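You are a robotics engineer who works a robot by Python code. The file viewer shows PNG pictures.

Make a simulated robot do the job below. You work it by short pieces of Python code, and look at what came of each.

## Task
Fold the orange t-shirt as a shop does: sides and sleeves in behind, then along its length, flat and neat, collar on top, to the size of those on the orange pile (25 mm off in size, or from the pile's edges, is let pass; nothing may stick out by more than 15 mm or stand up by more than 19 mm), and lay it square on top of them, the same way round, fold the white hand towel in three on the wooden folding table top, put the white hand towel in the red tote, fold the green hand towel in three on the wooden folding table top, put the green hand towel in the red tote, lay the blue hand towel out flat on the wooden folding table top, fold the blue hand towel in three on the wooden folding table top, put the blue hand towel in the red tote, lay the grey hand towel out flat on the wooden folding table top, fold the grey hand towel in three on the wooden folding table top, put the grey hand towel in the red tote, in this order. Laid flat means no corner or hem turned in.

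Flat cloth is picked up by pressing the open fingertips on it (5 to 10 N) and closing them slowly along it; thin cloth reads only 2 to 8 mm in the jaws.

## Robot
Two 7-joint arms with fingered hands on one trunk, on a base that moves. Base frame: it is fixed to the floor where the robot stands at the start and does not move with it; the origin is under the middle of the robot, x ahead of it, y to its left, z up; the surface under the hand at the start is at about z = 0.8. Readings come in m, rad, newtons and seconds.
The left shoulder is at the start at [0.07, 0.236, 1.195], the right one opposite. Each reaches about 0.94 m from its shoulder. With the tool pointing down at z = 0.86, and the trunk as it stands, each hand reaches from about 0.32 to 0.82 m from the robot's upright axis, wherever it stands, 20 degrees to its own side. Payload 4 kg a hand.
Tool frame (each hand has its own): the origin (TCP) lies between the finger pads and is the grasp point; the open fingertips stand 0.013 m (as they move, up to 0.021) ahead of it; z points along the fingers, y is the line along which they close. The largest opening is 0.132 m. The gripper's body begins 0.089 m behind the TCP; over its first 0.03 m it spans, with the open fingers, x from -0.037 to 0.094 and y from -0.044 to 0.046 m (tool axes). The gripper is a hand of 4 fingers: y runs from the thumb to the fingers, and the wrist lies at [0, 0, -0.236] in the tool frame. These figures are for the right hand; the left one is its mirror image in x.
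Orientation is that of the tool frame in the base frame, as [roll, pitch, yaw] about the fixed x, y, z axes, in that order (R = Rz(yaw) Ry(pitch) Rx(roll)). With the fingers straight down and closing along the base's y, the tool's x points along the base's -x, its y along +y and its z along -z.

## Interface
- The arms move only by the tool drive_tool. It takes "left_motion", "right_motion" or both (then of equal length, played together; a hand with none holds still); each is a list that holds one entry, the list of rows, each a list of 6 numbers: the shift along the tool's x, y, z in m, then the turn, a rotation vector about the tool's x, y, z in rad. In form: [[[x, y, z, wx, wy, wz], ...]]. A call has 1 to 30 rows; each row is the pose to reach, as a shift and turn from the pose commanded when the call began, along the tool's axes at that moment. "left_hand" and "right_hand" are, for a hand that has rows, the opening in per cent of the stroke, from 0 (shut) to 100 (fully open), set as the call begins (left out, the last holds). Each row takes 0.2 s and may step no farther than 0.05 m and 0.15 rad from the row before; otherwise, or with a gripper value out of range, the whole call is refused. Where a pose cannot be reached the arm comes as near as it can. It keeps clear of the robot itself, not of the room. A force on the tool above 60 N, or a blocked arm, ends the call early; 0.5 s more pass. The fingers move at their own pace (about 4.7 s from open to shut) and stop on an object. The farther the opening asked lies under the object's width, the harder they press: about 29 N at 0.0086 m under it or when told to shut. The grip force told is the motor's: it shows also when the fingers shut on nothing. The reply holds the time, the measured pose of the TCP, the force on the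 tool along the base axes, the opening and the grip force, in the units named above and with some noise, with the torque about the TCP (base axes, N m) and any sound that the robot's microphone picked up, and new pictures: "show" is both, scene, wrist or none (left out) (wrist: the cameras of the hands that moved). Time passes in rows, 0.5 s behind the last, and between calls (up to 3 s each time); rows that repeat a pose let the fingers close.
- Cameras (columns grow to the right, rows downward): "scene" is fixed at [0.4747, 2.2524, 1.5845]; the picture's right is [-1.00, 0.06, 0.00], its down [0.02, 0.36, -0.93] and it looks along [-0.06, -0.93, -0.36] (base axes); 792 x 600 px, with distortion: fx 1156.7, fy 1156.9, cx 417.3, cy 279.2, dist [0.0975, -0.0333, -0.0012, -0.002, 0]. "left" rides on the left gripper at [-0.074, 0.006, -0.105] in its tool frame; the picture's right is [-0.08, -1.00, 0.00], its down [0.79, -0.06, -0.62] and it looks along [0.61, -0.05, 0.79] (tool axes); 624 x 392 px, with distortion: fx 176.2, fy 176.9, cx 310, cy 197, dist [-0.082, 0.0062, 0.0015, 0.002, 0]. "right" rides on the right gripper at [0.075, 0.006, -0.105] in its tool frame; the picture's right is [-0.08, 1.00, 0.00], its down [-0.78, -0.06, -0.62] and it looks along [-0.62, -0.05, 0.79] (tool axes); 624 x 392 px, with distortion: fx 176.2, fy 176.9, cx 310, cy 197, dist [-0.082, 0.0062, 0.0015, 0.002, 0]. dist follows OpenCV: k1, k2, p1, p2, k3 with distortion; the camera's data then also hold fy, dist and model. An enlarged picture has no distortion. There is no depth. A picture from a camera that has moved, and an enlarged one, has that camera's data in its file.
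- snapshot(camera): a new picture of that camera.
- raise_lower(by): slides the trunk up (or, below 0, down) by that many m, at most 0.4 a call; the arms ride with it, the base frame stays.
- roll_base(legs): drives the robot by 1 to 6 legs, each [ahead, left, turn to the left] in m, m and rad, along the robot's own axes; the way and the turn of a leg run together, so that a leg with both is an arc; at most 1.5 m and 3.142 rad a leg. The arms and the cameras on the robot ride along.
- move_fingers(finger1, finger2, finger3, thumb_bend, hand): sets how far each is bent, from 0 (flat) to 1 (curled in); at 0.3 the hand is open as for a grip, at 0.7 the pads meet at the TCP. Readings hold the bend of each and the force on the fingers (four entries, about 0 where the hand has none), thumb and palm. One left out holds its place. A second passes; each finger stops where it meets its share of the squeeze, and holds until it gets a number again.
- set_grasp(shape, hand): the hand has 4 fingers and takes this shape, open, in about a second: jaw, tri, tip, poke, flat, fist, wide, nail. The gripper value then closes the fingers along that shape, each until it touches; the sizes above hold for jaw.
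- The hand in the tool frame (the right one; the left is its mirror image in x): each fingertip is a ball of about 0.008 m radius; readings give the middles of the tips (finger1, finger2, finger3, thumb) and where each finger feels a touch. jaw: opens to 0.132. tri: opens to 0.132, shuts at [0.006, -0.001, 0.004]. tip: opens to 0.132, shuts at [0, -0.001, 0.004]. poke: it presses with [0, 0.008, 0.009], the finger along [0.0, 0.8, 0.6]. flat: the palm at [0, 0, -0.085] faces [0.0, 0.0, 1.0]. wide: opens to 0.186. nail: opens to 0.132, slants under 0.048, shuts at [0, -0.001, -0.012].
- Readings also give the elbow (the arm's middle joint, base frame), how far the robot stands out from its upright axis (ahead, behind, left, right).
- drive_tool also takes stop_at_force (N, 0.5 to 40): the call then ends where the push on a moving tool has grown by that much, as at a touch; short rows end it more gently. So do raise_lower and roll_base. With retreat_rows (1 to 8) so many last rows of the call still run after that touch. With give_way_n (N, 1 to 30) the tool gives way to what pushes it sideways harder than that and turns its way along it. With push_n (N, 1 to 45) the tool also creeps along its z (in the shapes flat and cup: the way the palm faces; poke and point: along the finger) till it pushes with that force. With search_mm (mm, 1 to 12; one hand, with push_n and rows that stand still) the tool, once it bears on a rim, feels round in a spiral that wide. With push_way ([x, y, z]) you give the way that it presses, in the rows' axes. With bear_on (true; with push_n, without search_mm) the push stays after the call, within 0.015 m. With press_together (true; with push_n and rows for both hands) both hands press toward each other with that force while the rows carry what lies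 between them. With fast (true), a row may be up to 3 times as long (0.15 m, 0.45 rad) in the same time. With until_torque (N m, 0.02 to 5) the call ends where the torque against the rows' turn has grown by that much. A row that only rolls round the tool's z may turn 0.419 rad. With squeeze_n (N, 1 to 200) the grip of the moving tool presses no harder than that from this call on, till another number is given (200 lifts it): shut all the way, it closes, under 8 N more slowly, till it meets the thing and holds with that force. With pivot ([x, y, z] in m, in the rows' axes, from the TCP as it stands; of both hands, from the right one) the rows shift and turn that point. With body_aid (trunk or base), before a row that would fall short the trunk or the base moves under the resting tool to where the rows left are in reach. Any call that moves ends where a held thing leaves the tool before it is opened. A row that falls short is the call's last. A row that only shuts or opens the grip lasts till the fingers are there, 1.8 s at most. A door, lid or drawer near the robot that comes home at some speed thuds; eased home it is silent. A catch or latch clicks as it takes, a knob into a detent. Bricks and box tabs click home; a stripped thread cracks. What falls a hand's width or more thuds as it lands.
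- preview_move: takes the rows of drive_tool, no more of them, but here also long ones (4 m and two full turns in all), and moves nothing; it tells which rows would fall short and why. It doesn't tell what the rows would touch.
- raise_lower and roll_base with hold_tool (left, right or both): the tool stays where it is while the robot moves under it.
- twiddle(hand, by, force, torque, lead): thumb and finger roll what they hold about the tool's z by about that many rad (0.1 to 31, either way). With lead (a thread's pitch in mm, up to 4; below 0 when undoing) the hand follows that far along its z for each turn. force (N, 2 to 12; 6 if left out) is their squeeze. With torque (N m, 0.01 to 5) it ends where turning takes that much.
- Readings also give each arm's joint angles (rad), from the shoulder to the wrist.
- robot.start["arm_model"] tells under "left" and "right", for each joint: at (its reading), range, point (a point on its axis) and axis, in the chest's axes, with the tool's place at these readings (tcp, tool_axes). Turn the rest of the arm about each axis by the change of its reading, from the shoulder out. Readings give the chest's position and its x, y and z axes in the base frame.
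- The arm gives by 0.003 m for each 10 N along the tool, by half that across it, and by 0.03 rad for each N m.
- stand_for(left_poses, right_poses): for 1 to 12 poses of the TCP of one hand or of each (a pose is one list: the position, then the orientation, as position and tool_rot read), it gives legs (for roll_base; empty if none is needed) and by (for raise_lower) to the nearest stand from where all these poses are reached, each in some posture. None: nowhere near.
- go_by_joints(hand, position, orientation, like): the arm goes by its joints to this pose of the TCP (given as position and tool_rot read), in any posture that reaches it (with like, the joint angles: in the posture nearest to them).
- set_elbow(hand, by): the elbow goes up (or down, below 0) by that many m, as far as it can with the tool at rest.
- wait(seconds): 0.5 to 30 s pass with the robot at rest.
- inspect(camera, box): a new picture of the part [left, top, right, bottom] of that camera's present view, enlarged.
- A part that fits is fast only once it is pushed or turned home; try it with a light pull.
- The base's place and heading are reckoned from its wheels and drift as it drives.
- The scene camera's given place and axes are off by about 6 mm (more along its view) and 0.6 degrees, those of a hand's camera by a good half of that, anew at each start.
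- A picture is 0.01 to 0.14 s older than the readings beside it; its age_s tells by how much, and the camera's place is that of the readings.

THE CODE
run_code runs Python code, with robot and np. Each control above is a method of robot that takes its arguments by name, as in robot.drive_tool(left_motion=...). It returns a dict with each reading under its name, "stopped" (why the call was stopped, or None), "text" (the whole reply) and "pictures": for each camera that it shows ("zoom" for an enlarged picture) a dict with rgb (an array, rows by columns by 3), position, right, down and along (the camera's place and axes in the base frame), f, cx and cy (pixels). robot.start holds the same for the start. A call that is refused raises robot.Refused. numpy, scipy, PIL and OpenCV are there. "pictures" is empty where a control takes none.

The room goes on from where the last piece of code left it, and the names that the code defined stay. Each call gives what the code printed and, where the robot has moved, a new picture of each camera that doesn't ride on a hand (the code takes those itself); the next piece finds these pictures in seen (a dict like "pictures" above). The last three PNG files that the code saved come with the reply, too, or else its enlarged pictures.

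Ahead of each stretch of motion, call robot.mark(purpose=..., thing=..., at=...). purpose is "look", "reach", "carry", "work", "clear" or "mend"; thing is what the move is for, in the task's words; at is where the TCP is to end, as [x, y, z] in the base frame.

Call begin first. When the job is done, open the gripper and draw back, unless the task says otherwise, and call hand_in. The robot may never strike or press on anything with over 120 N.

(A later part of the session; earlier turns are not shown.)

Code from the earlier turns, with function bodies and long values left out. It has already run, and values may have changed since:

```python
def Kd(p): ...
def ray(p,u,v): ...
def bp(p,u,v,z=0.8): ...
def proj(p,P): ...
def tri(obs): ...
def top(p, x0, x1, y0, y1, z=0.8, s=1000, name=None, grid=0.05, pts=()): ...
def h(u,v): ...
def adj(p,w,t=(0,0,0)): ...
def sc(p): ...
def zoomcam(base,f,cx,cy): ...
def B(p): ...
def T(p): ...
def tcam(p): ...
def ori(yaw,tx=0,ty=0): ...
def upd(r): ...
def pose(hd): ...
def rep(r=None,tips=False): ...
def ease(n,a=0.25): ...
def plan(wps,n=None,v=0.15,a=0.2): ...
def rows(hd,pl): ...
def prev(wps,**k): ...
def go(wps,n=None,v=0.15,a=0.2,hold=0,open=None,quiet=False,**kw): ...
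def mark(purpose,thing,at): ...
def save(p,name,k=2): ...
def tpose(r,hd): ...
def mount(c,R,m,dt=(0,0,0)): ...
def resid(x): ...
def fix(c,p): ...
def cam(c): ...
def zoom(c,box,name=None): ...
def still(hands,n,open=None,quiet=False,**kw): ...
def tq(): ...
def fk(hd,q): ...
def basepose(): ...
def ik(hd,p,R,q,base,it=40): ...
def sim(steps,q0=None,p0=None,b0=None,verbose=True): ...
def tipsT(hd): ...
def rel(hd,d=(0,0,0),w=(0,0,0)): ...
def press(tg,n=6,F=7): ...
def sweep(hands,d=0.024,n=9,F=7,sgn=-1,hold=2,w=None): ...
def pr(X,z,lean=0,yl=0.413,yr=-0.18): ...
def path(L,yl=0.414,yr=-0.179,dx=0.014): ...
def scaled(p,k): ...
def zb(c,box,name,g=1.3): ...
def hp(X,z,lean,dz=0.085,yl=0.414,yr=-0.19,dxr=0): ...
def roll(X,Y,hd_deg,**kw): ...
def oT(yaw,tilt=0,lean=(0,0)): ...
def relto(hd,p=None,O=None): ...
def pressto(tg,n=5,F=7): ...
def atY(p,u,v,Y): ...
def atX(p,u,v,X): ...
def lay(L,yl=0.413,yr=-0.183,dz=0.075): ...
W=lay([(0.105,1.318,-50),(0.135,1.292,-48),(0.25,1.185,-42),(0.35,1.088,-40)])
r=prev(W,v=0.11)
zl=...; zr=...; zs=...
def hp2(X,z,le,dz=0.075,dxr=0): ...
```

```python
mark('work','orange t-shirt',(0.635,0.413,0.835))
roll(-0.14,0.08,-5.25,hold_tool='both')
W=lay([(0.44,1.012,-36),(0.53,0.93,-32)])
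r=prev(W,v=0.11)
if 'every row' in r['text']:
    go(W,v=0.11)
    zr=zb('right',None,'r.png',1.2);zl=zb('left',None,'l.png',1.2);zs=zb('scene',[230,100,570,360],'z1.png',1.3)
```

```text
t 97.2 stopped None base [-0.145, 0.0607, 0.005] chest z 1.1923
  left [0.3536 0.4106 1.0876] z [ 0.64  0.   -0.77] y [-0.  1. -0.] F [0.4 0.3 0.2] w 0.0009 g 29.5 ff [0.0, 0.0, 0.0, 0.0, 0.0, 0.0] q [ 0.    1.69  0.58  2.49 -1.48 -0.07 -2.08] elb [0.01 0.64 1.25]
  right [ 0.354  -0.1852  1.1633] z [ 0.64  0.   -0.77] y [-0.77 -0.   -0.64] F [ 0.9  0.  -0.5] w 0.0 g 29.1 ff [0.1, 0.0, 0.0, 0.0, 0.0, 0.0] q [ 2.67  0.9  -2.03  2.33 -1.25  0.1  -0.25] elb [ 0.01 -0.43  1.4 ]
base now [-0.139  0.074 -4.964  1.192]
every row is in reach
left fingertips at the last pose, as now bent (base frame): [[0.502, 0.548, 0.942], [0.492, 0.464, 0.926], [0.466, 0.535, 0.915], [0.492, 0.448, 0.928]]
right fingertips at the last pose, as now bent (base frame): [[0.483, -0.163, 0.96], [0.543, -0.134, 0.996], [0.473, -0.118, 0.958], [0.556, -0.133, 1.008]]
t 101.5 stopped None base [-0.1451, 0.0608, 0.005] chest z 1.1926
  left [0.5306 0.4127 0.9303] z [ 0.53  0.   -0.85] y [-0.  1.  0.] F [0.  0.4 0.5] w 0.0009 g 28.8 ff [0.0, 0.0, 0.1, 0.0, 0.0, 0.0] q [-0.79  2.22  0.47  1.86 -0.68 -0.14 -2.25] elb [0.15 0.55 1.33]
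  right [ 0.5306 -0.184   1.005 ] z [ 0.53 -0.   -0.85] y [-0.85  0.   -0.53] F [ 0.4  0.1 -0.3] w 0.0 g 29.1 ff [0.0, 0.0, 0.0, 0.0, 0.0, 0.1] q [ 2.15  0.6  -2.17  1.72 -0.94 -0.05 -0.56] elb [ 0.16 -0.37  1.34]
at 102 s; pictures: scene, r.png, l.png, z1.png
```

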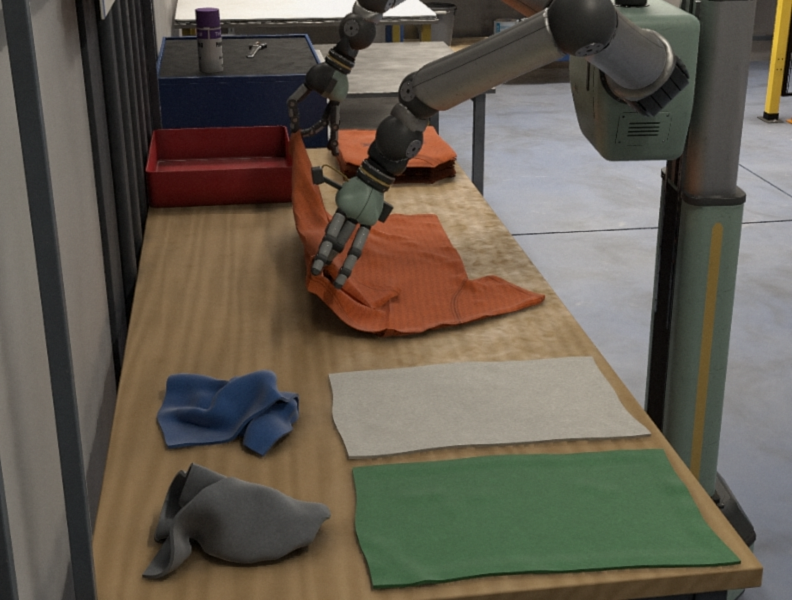

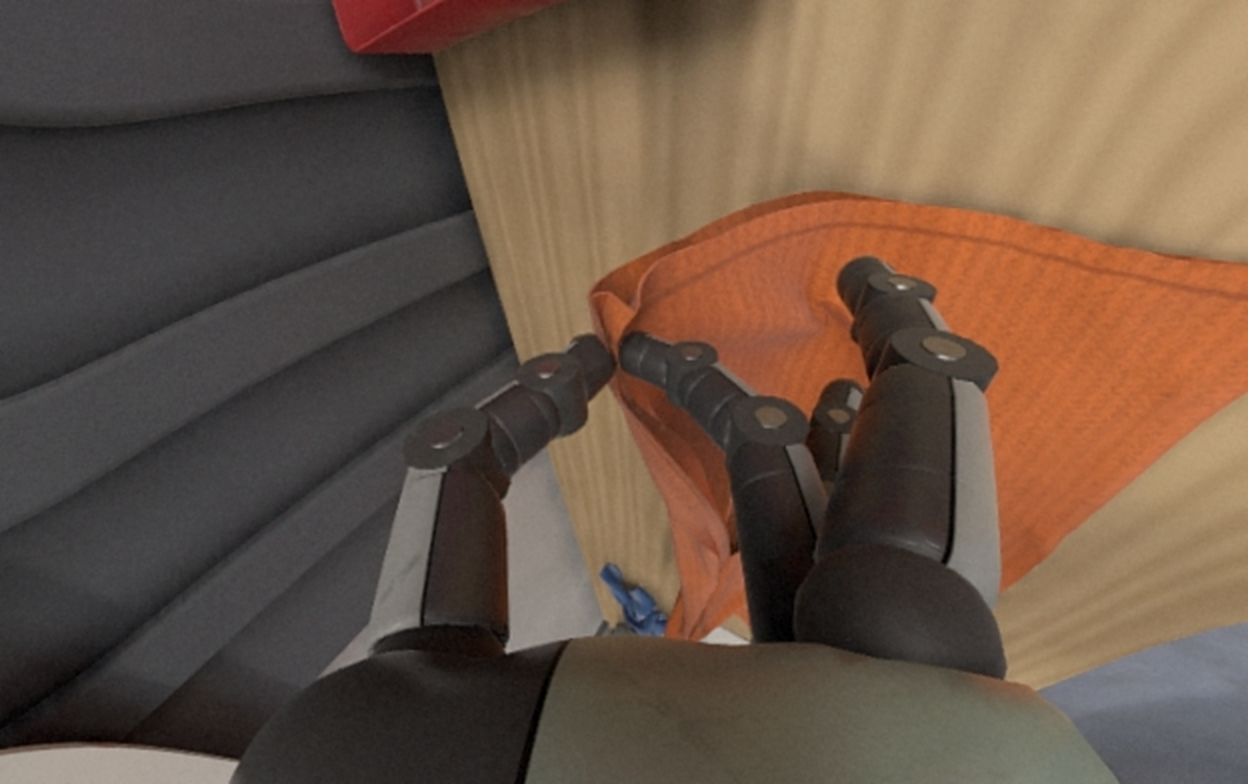

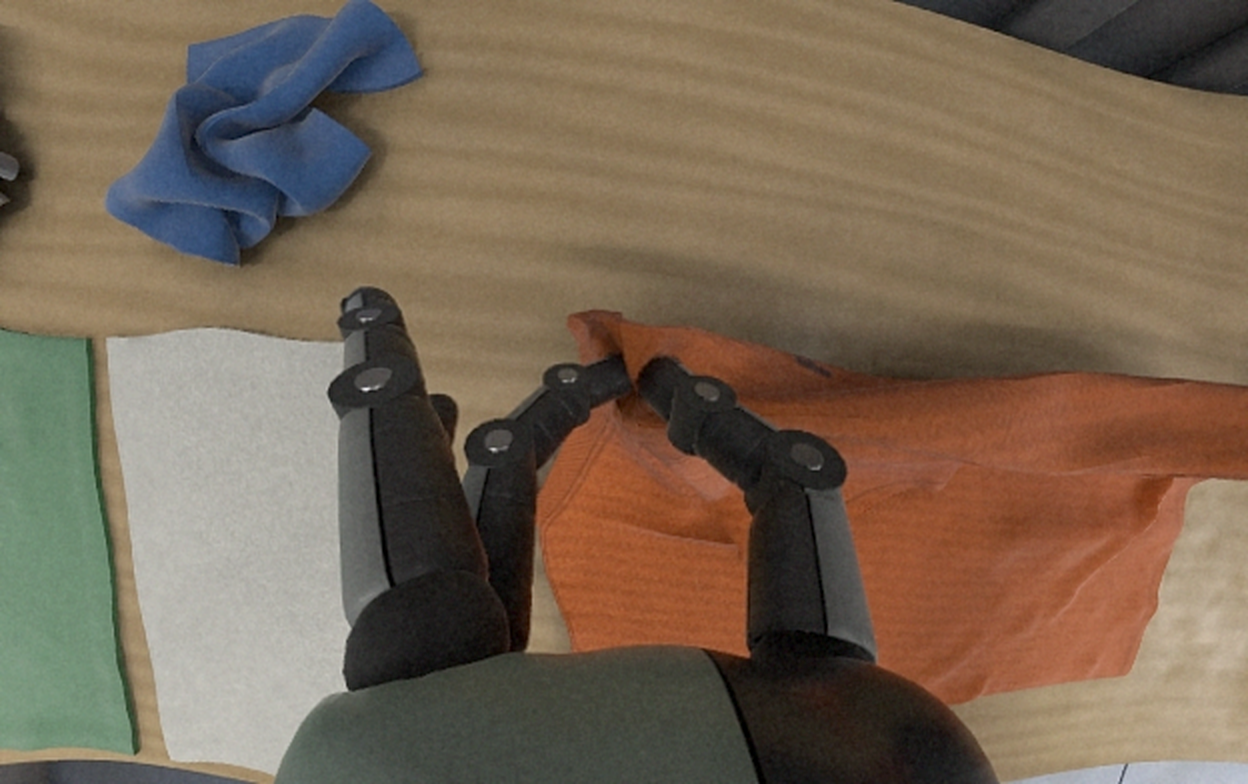

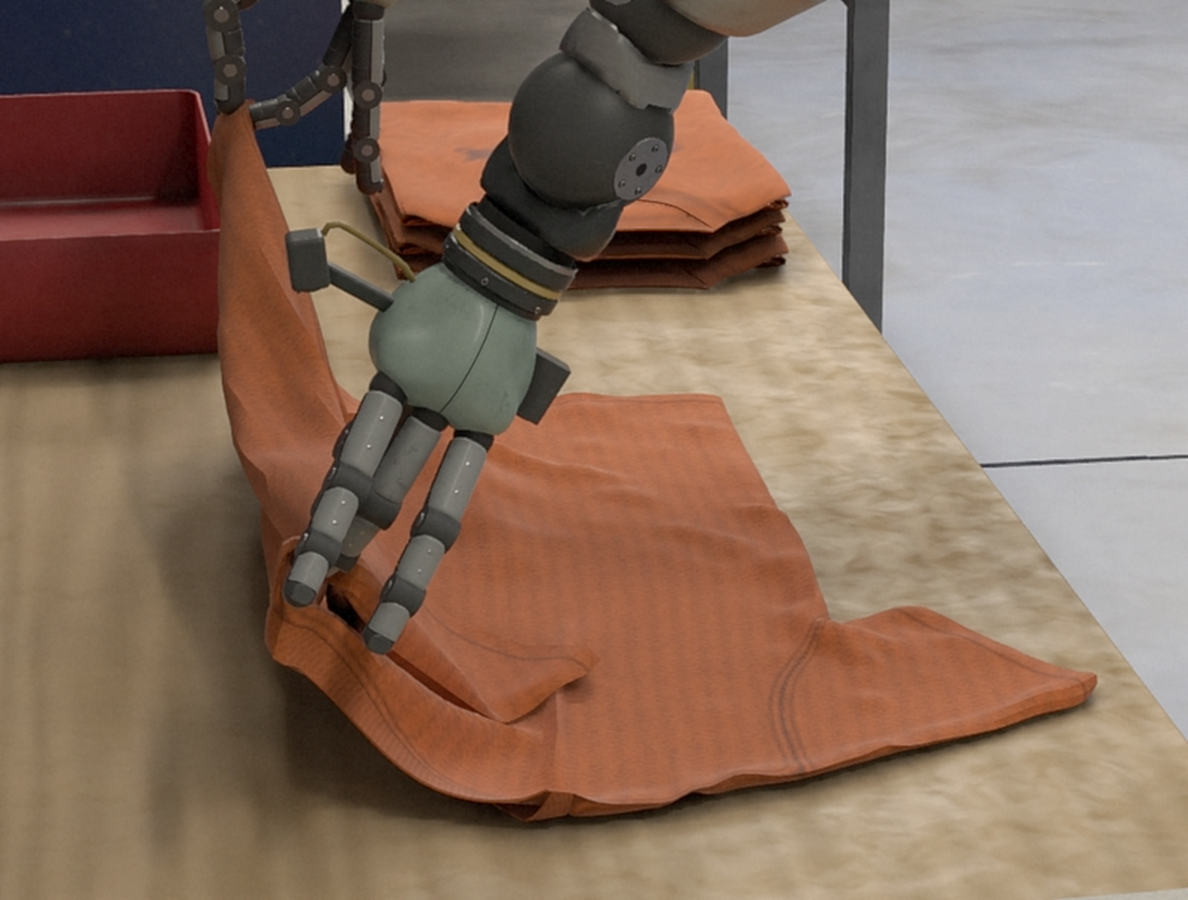

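```python
OV2=zl
print('L',[bp(zl,*a,0.804).round(3) for a in((1128,675),(950,702),(541,530),(574,650),(1160,585),(108,338),(171,759))])
print('S',[bp(zs,*a,0.804).round(3) for a in((720,396),(830,620),(1097,682),(810,770),(528,821),(570,812))])
sc0=cam('scene');print('white corners scene',[bp(sc0,*a,0.804).round(3) for a in((349,457),(650,434),(329,373))])
print('R',[bp(zr,*a,0.804).round(3) for a in((1240,264),(1000,213),(1240,400),(1050,555))])
```

```text
L [array([ 0.219, -0.217,  0.804]), array([0.224, 0.055, 0.804]), array([0.405, 0.463, 0.804]), array([0.301, 0.433, 0.804]), array([ 0.337, -0.222,  0.804]), array([0.533, 0.843, 0.804]), array([0.109, 0.85 , 0.804])]
S [array([ 0.238, -0.202,  0.804]), array([0.249, 0.203, 0.804]), array([0.129, 0.313, 0.804]), array([0.3  , 0.407, 0.804]), array([0.446, 0.448, 0.804]), array([0.425, 0.441, 0.804])]
white corners scene [array([0.541, 0.838, 0.804]), array([0.119, 0.837, 0.804]), array([0.544, 0.574, 0.804])]
R [array([ 0.287, -0.199,  0.804]), array([ 0.397, -0.208,  0.804]), array([ 0.238, -0.128,  0.804]), array([0.239, 0.046, 0.804])]
at 102 s; pictures: none, as the robot has not moved
```

```python
W={'left':[((0.59,0.413,0.875),ori(0,0,-31)),((0.628,0.413,0.835),ori(0,0,-30))],
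   'right':[((0.595,-0.183,0.95),ori(90,0,-25)),((0.645,-0.183,0.90),ori(90,0,-20))]}
r=prev(W,v=0.1)
if 'every row' in r['text']:
    go(W,v=0.1)
    zr=zb('right',None,'r.png',1.2);zl=zb('left',None,'l.png',1.2);zs=zb('scene',[220,140,560,360],'z1.png',1.3)
```

```text
every row is in reach
left fingertips at the last pose, as now bent (base frame): [[0.599, 0.557, 0.846], [0.589, 0.473, 0.83], [0.562, 0.544, 0.82], [0.589, 0.457, 0.833]]
right fingertips at the last pose, as now bent (base frame): [[0.589, -0.152, 0.869], [0.655, -0.123, 0.892], [0.579, -0.107, 0.869], [0.67, -0.122, 0.901]]
t 105.2 stopped None base [-0.1451, 0.0608, 0.005] chest z 1.1924
  left [0.6264 0.4127 0.8345] z [ 0.5  -0.   -0.87] y [ 0.  1. -0.] F [0.  0.1 0. ] w 0.0009 g 29.0 ff [0.0, 0.0, 0.0, 0.0, 0.0, 0.1] q [-1.15  2.55  0.36  1.38 -0.34  0.08 -2.14] elb [0.25 0.46 1.29]
  right [ 0.6453 -0.1829  0.8999] z [ 0.35  0.   -0.94] y [-0.94 -0.   -0.35] F [ 0.6 -0.3 -0.3] w 0.0 g 29.0 ff [0.1, 0.1, 0.0, 0.0, 0.0, 0.1] q [ 1.76  0.18 -2.2   0.76 -0.95  0.35 -0.91] elb [ 0.25 -0.23  1.24]
at 106 s; pictures: scene, r.png, l.png, z1.png
```

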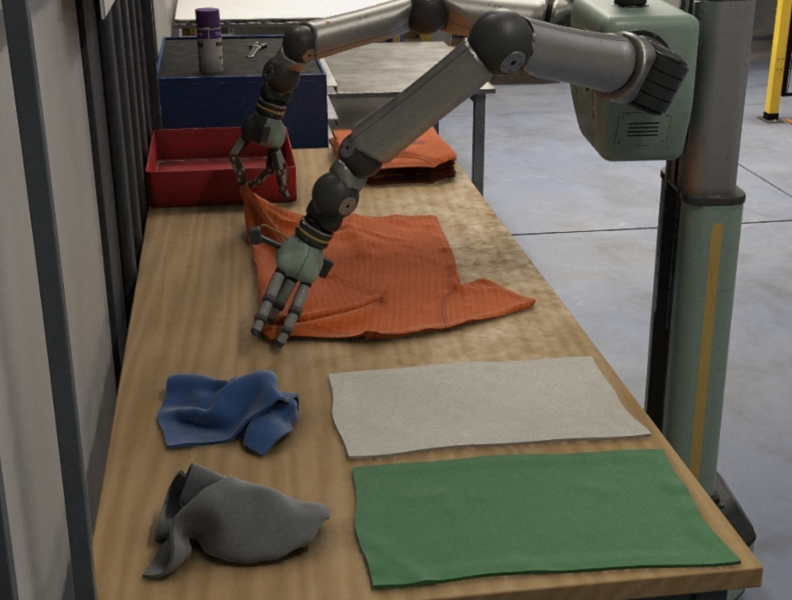

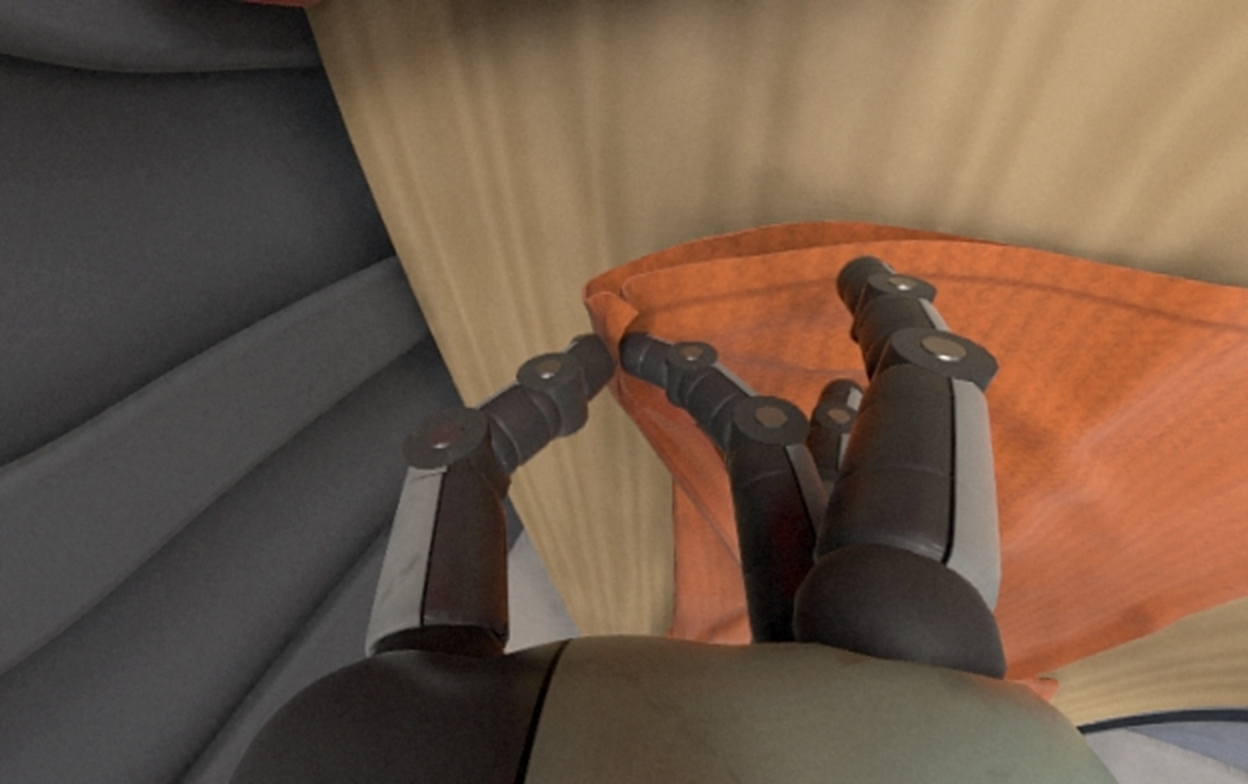

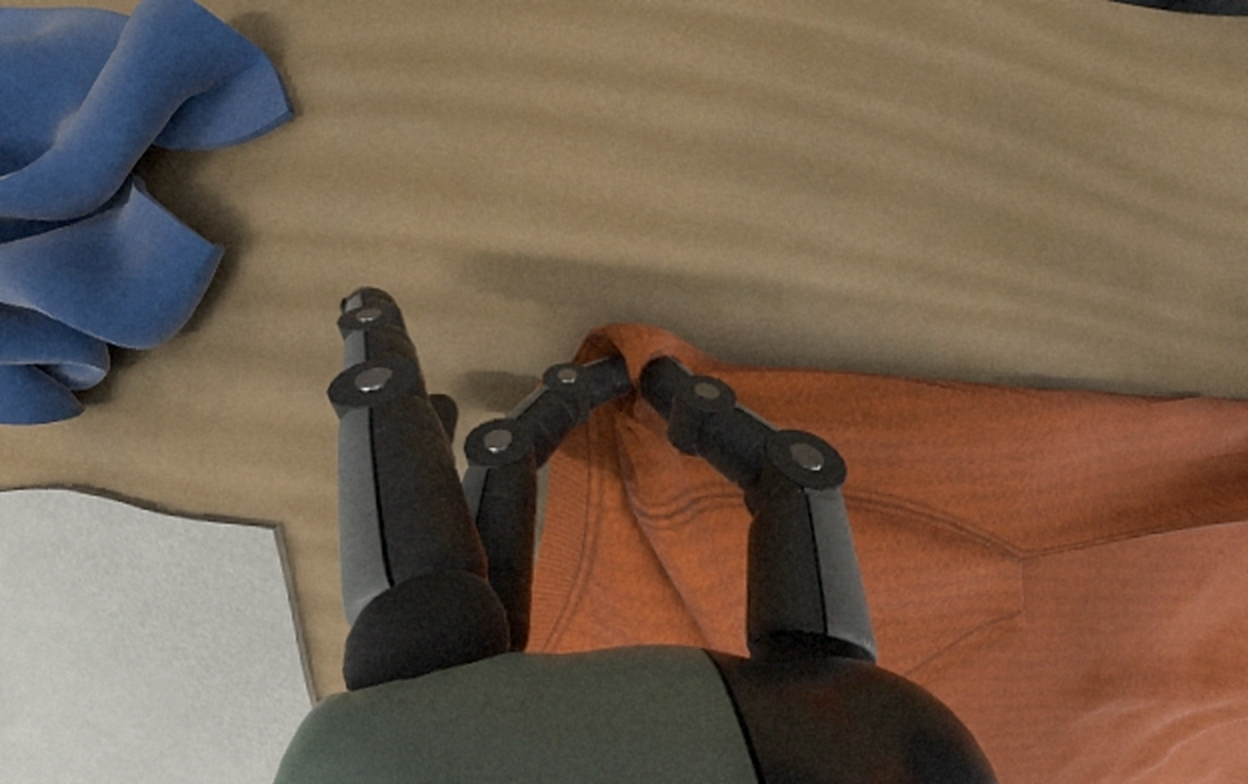

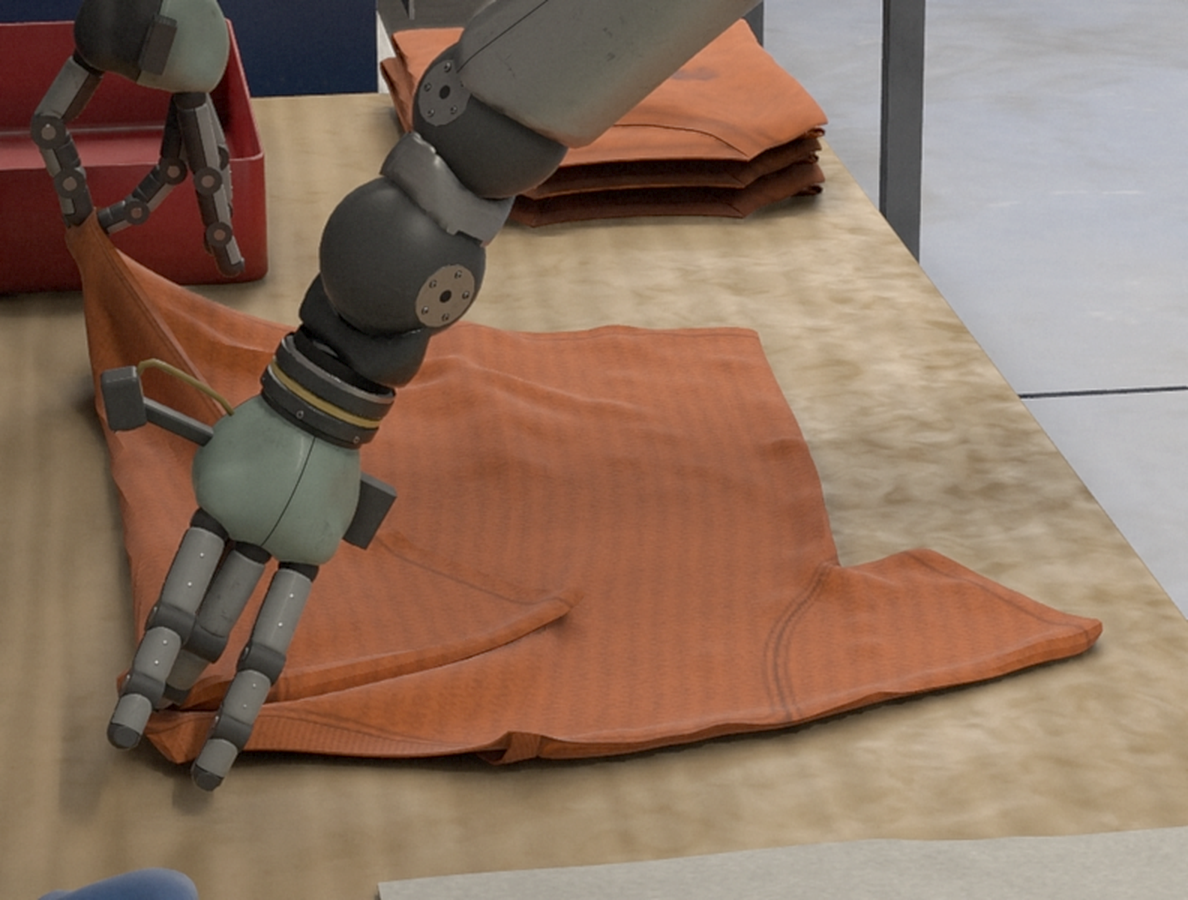

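```python
print('S',[bp(zs,*a,0.805).round(3) for a in((755,330),(810,460),(838,565),(920,548),(1102,628),(787,722),(545,745),(570,603))])
print('L',[bp(zl,*a,0.807).round(3) for a in((276,526),(1024,556),(1022,612),(640,522),(800,372),(1000,385),(1240,400),(535,560))])
print('R',[bp(zr,*a,0.805).round(3) for a in((1240,287),(1000,243),(1240,595),(1010,678),(673,500),(672,630))])
top(zs,0.1,0.75,-0.3,0.6,z=0.805,s=1400,name='t1.png');
```

```text
S [array([ 0.24 , -0.19 ,  0.805]), array([0.252, 0.056, 0.805]), array([0.268, 0.223, 0.805]), array([0.22 , 0.204, 0.805]), array([0.152, 0.331, 0.805]), array([0.334, 0.428, 0.805]), array([0.453, 0.438, 0.805]), array([0.417, 0.257, 0.805])]
L [array([0.541, 0.584, 0.807]), array([0.535, 0.168, 0.807]), array([0.495, 0.153, 0.807]), array([0.557, 0.402, 0.807]), array([0.633, 0.333, 0.807]), array([0.635, 0.218, 0.807]), array([ 0.641, -0.001,  0.807]), array([0.534, 0.452, 0.807])]
R [array([ 0.41 , -0.201,  0.805]), array([ 0.505, -0.207,  0.805]), array([ 0.251, -0.007,  0.805]), array([0.265, 0.214, 0.805]), array([0.646, 0.029, 0.805]), array([0.639, 0.374, 0.805])]
at 106 s; pictures: t1.png
```

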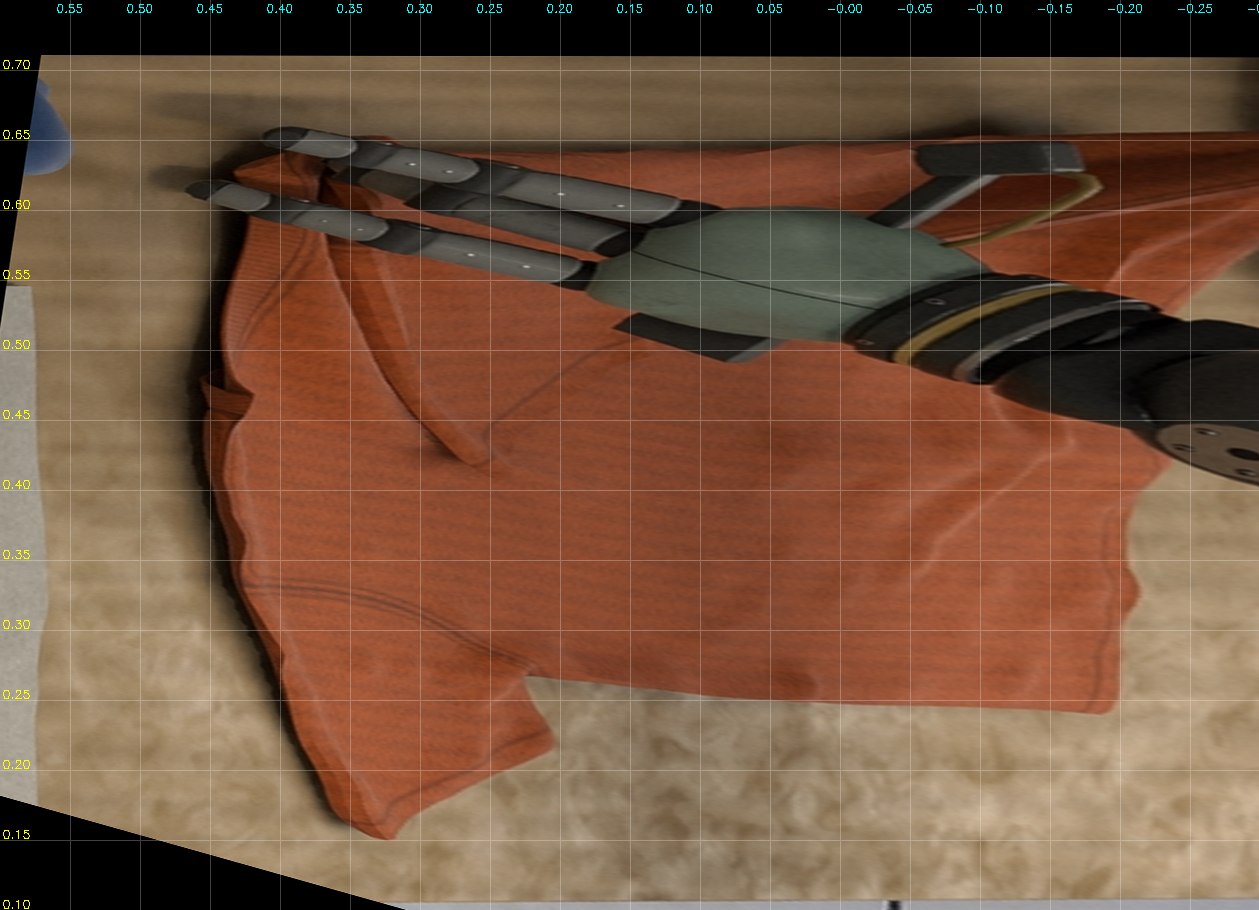

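```python
go({'right':[((0.585,-0.181,0.885),ori(90,0,-12)),((0.533,-0.180,0.832),ori(90,0,-6))]},v=0.09)
zr=zb('right',None,'r.png',1.2);zs=zb('scene',[220,140,560,360],'z1.png',1.3)
print('R',[bp(zr,*a,0.805).round(3) for a in((400,300),(500,300))])
```

```text
t 108.0 stopped None base [-0.1451, 0.0608, 0.005] chest z 1.1924
  left [0.6264 0.4127 0.8345] z [ 0.5  -0.   -0.87] y [ 0.  1. -0.] F [ 0.2 -0.   0.2] w 0.0009 g 29.2 ff [0.0, 0.1, 0.1, 0.1, 0.0, 0.1] q [-1.15  2.55  0.36  1.38 -0.34  0.08 -2.14] elb [0.25 0.46 1.29]
  right [ 0.5321 -0.1796  0.8324] z [ 0.1   0.   -0.99] y [-0.99  0.   -0.1 ] F [0.2 0.1 0.1] w 0.0 g 29.0 ff [0.0, 0.0, 0.0, 0.0, 0.1, 0.0] q [ 1.74  0.31 -2.15  1.09 -1.08  0.31 -0.83] elb [ 0.24 -0.28  1.23]
R [array([ 0.633, -0.196,  0.805]), array([ 0.586, -0.193,  0.805])]
at 108 s; pictures: scene, r.png, z1.png
```

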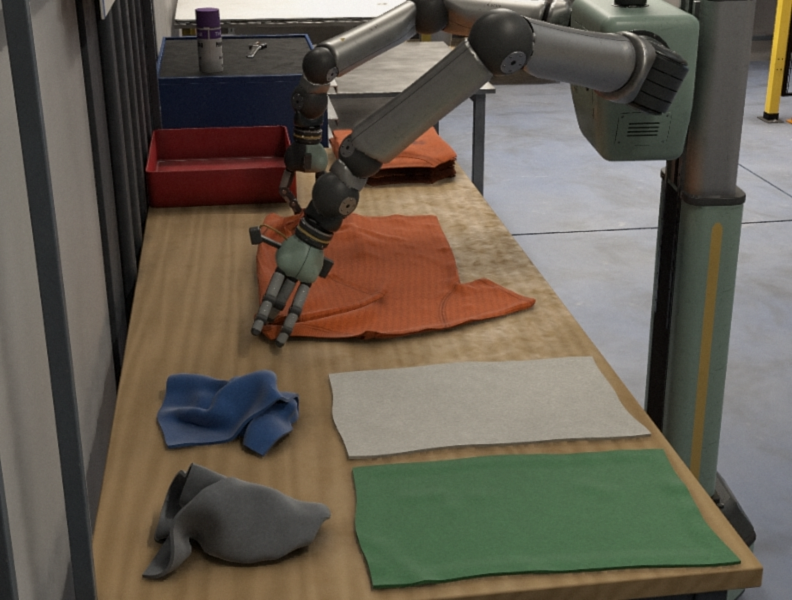

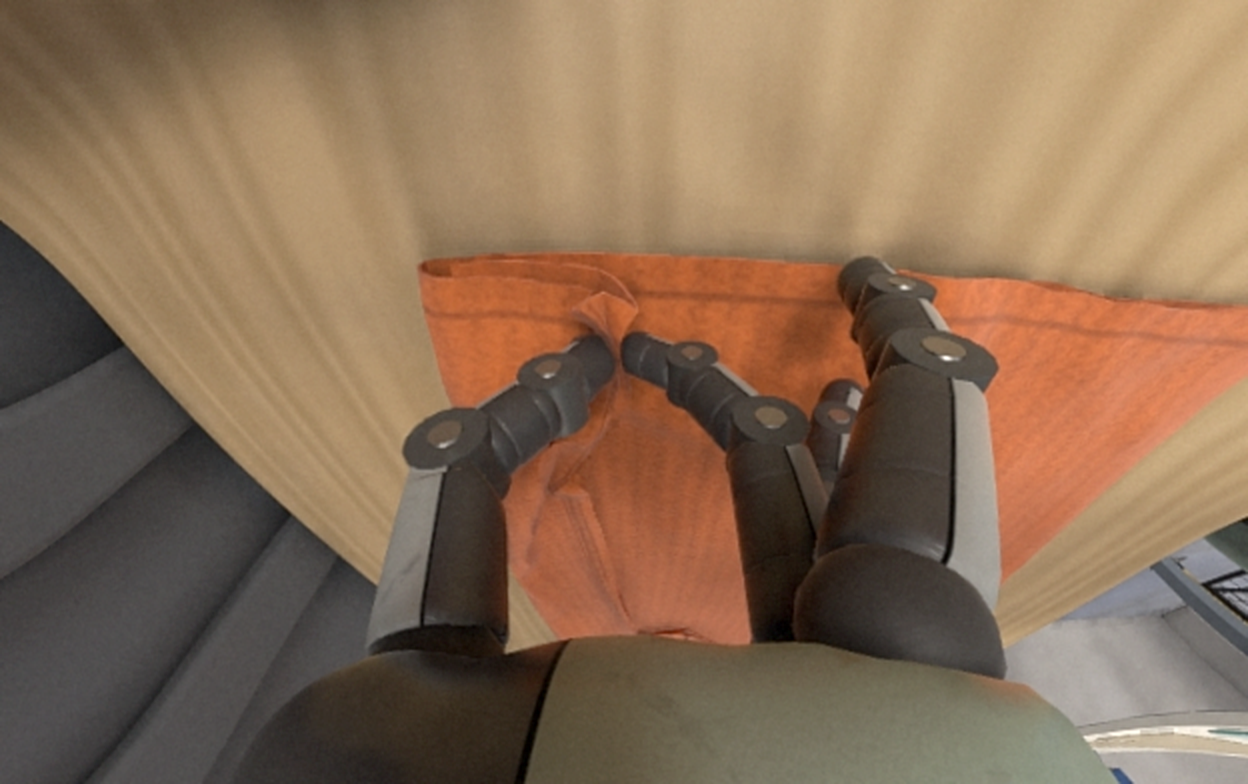

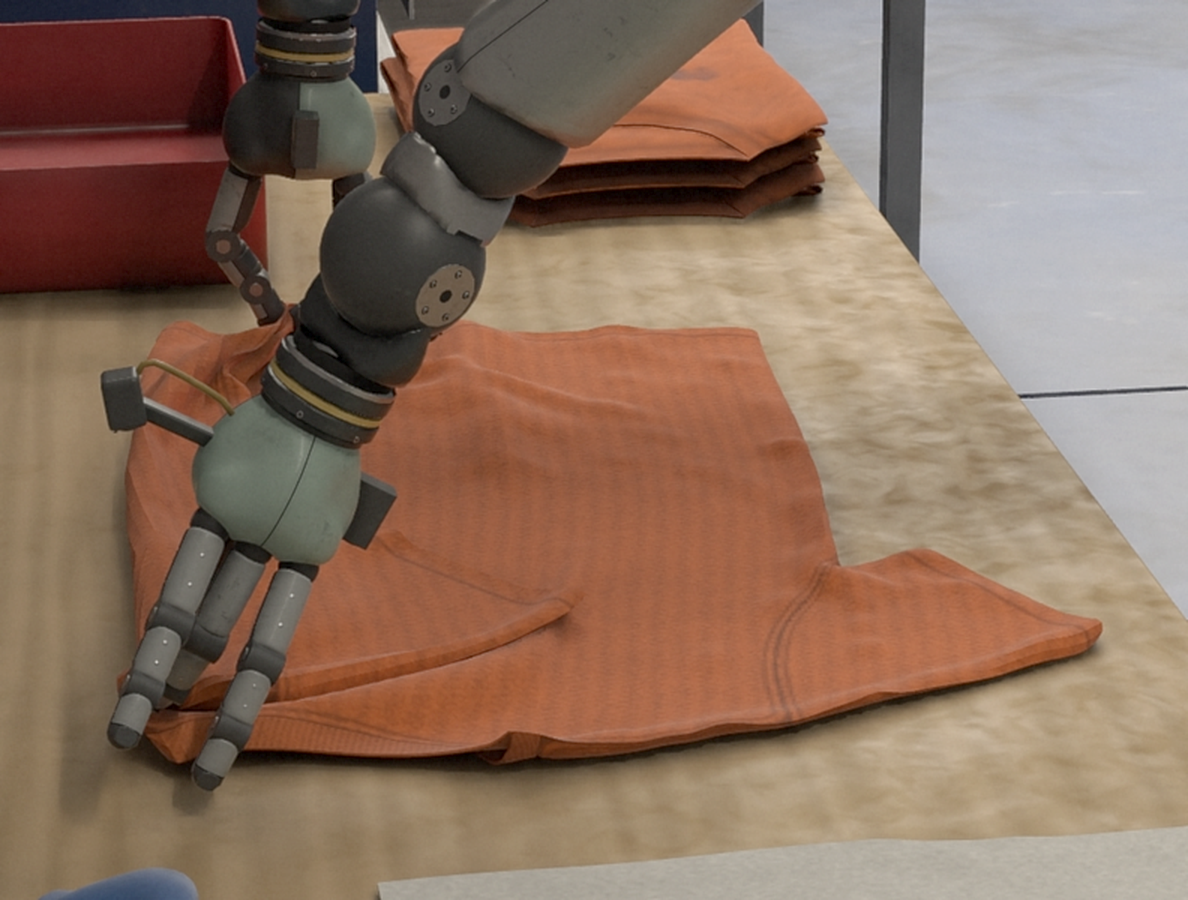

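```python
zl=zb('left',None,'l.png',1.2)
print('R fold',[bp(zr,*a,0.809).round(3) for a in((420,265),(445,400),(512,575),(555,636))],'hem',[bp(zr,*a,0.804).round(3) for a in((620,253),(1000,280),(1240,305),(1240,385),(1005,578))])
print('S fold',[bp(zs,*a,0.81).round(3) for a in((160,335),(130,450),(127,500),(135,580),(140,630))])
zr2=zb('right',[200,115,400,325],'r.png',1.3)
```

```text
R fold [array([ 0.613, -0.211,  0.809]), array([ 0.631, -0.142,  0.809]), array([0.653, 0.06 , 0.809]), array([0.648, 0.223, 0.809])] hem [array([ 0.534, -0.209,  0.804]), array([ 0.392, -0.198,  0.804]), array([ 0.282, -0.191,  0.804]), array([ 0.24 , -0.151,  0.804]), array([0.245, 0.042, 0.804])]
S fold [array([ 0.611, -0.218,  0.81 ]), array([ 0.636, -0.004,  0.81 ]), array([0.64 , 0.079, 0.81 ]), array([0.64 , 0.203, 0.81 ]), array([0.64 , 0.274, 0.81 ])]
at 108 s; pictures: l.png, r.png
```

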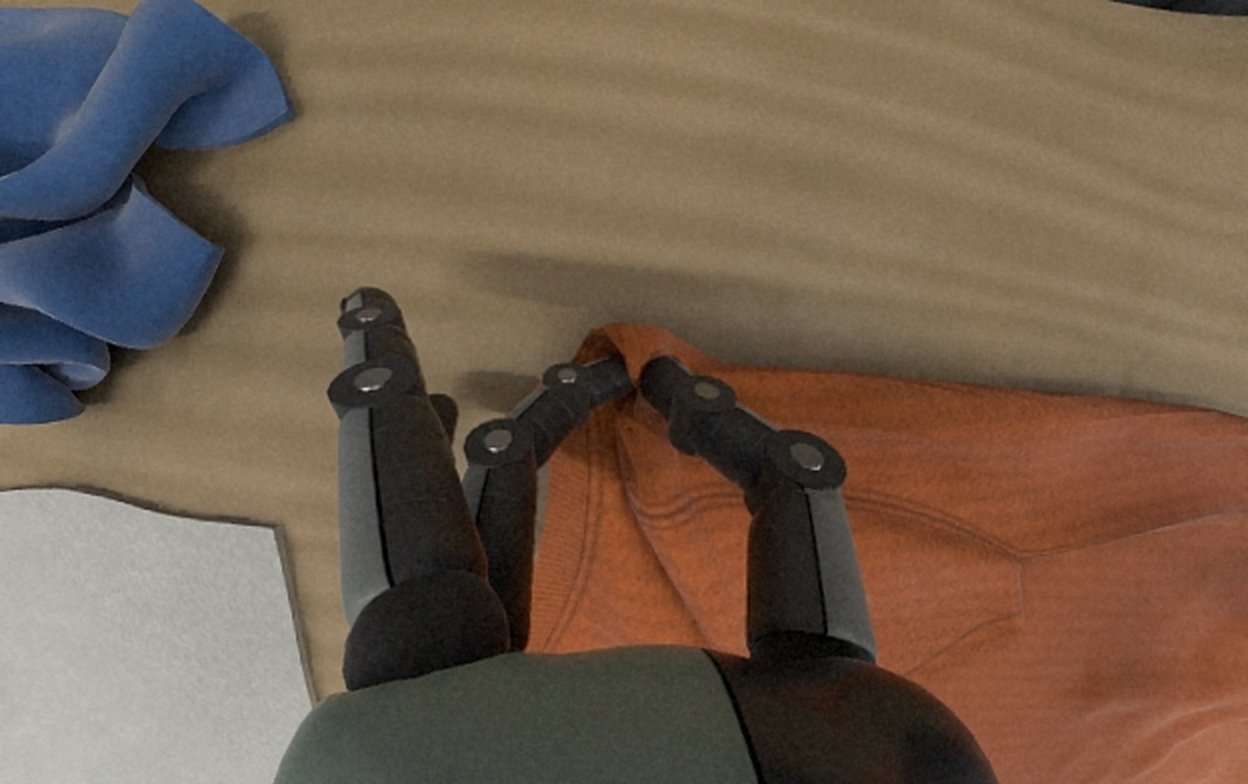

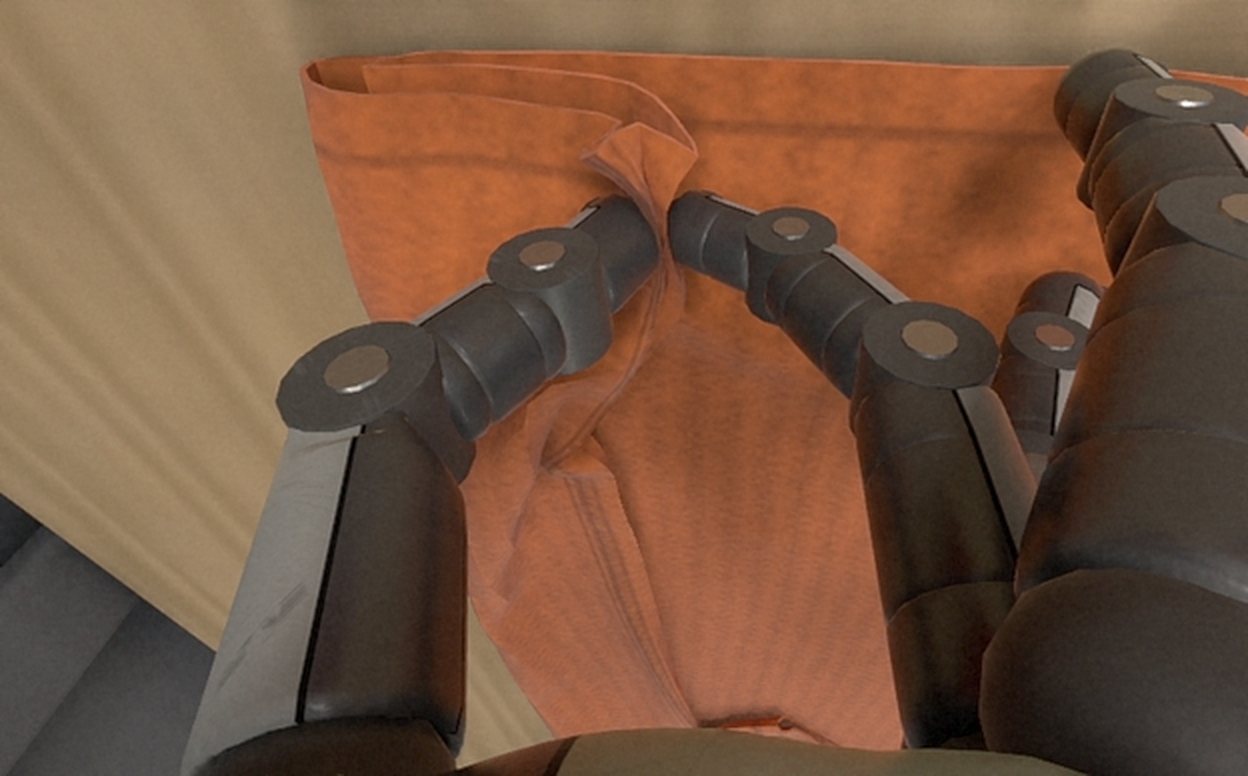

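```python
go({'right':[((0.543,-0.187,0.832),ori(90,0,-6))],'left':[((0.628,0.432,0.835),ori(0,0,-30))]},n=5)
zl=zb('left',None,'l.png',1.2);zr2=zb('right',[200,115,400,325],'r.png',1.3);zs=zb('scene',[220,140,560,360],'z1.png',1.3)
```

```text
t 109.5 stopped None base [-0.1451, 0.0608, 0.005] chest z 1.1924
  left [0.6287 0.4316 0.8353] z [ 0.5  -0.   -0.87] y [-0.  1. -0.] F [ 0.2 -0.4  0.4] w 0.0009 g 29.2 ff [0.0, 0.1, 0.1, 0.1, 0.1, 0.0] q [-1.15  2.53  0.34  1.35 -0.32  0.1  -2.17] elb [0.25 0.47 1.29]
  right [ 0.5432 -0.1865  0.8312] z [ 0.1   0.   -0.99] y [-0.99  0.   -0.1 ] F [ 0.3  0.3 -0.2] w 0.0 g 29.5 ff [0.0, 0.0, 0.0, 0.1, 0.1, 0.0] q [ 1.73  0.29 -2.17  1.01 -1.08  0.35 -0.86] elb [ 0.24 -0.27  1.23]
at 110 s; pictures: scene, l.png, r.png, z1.png
```

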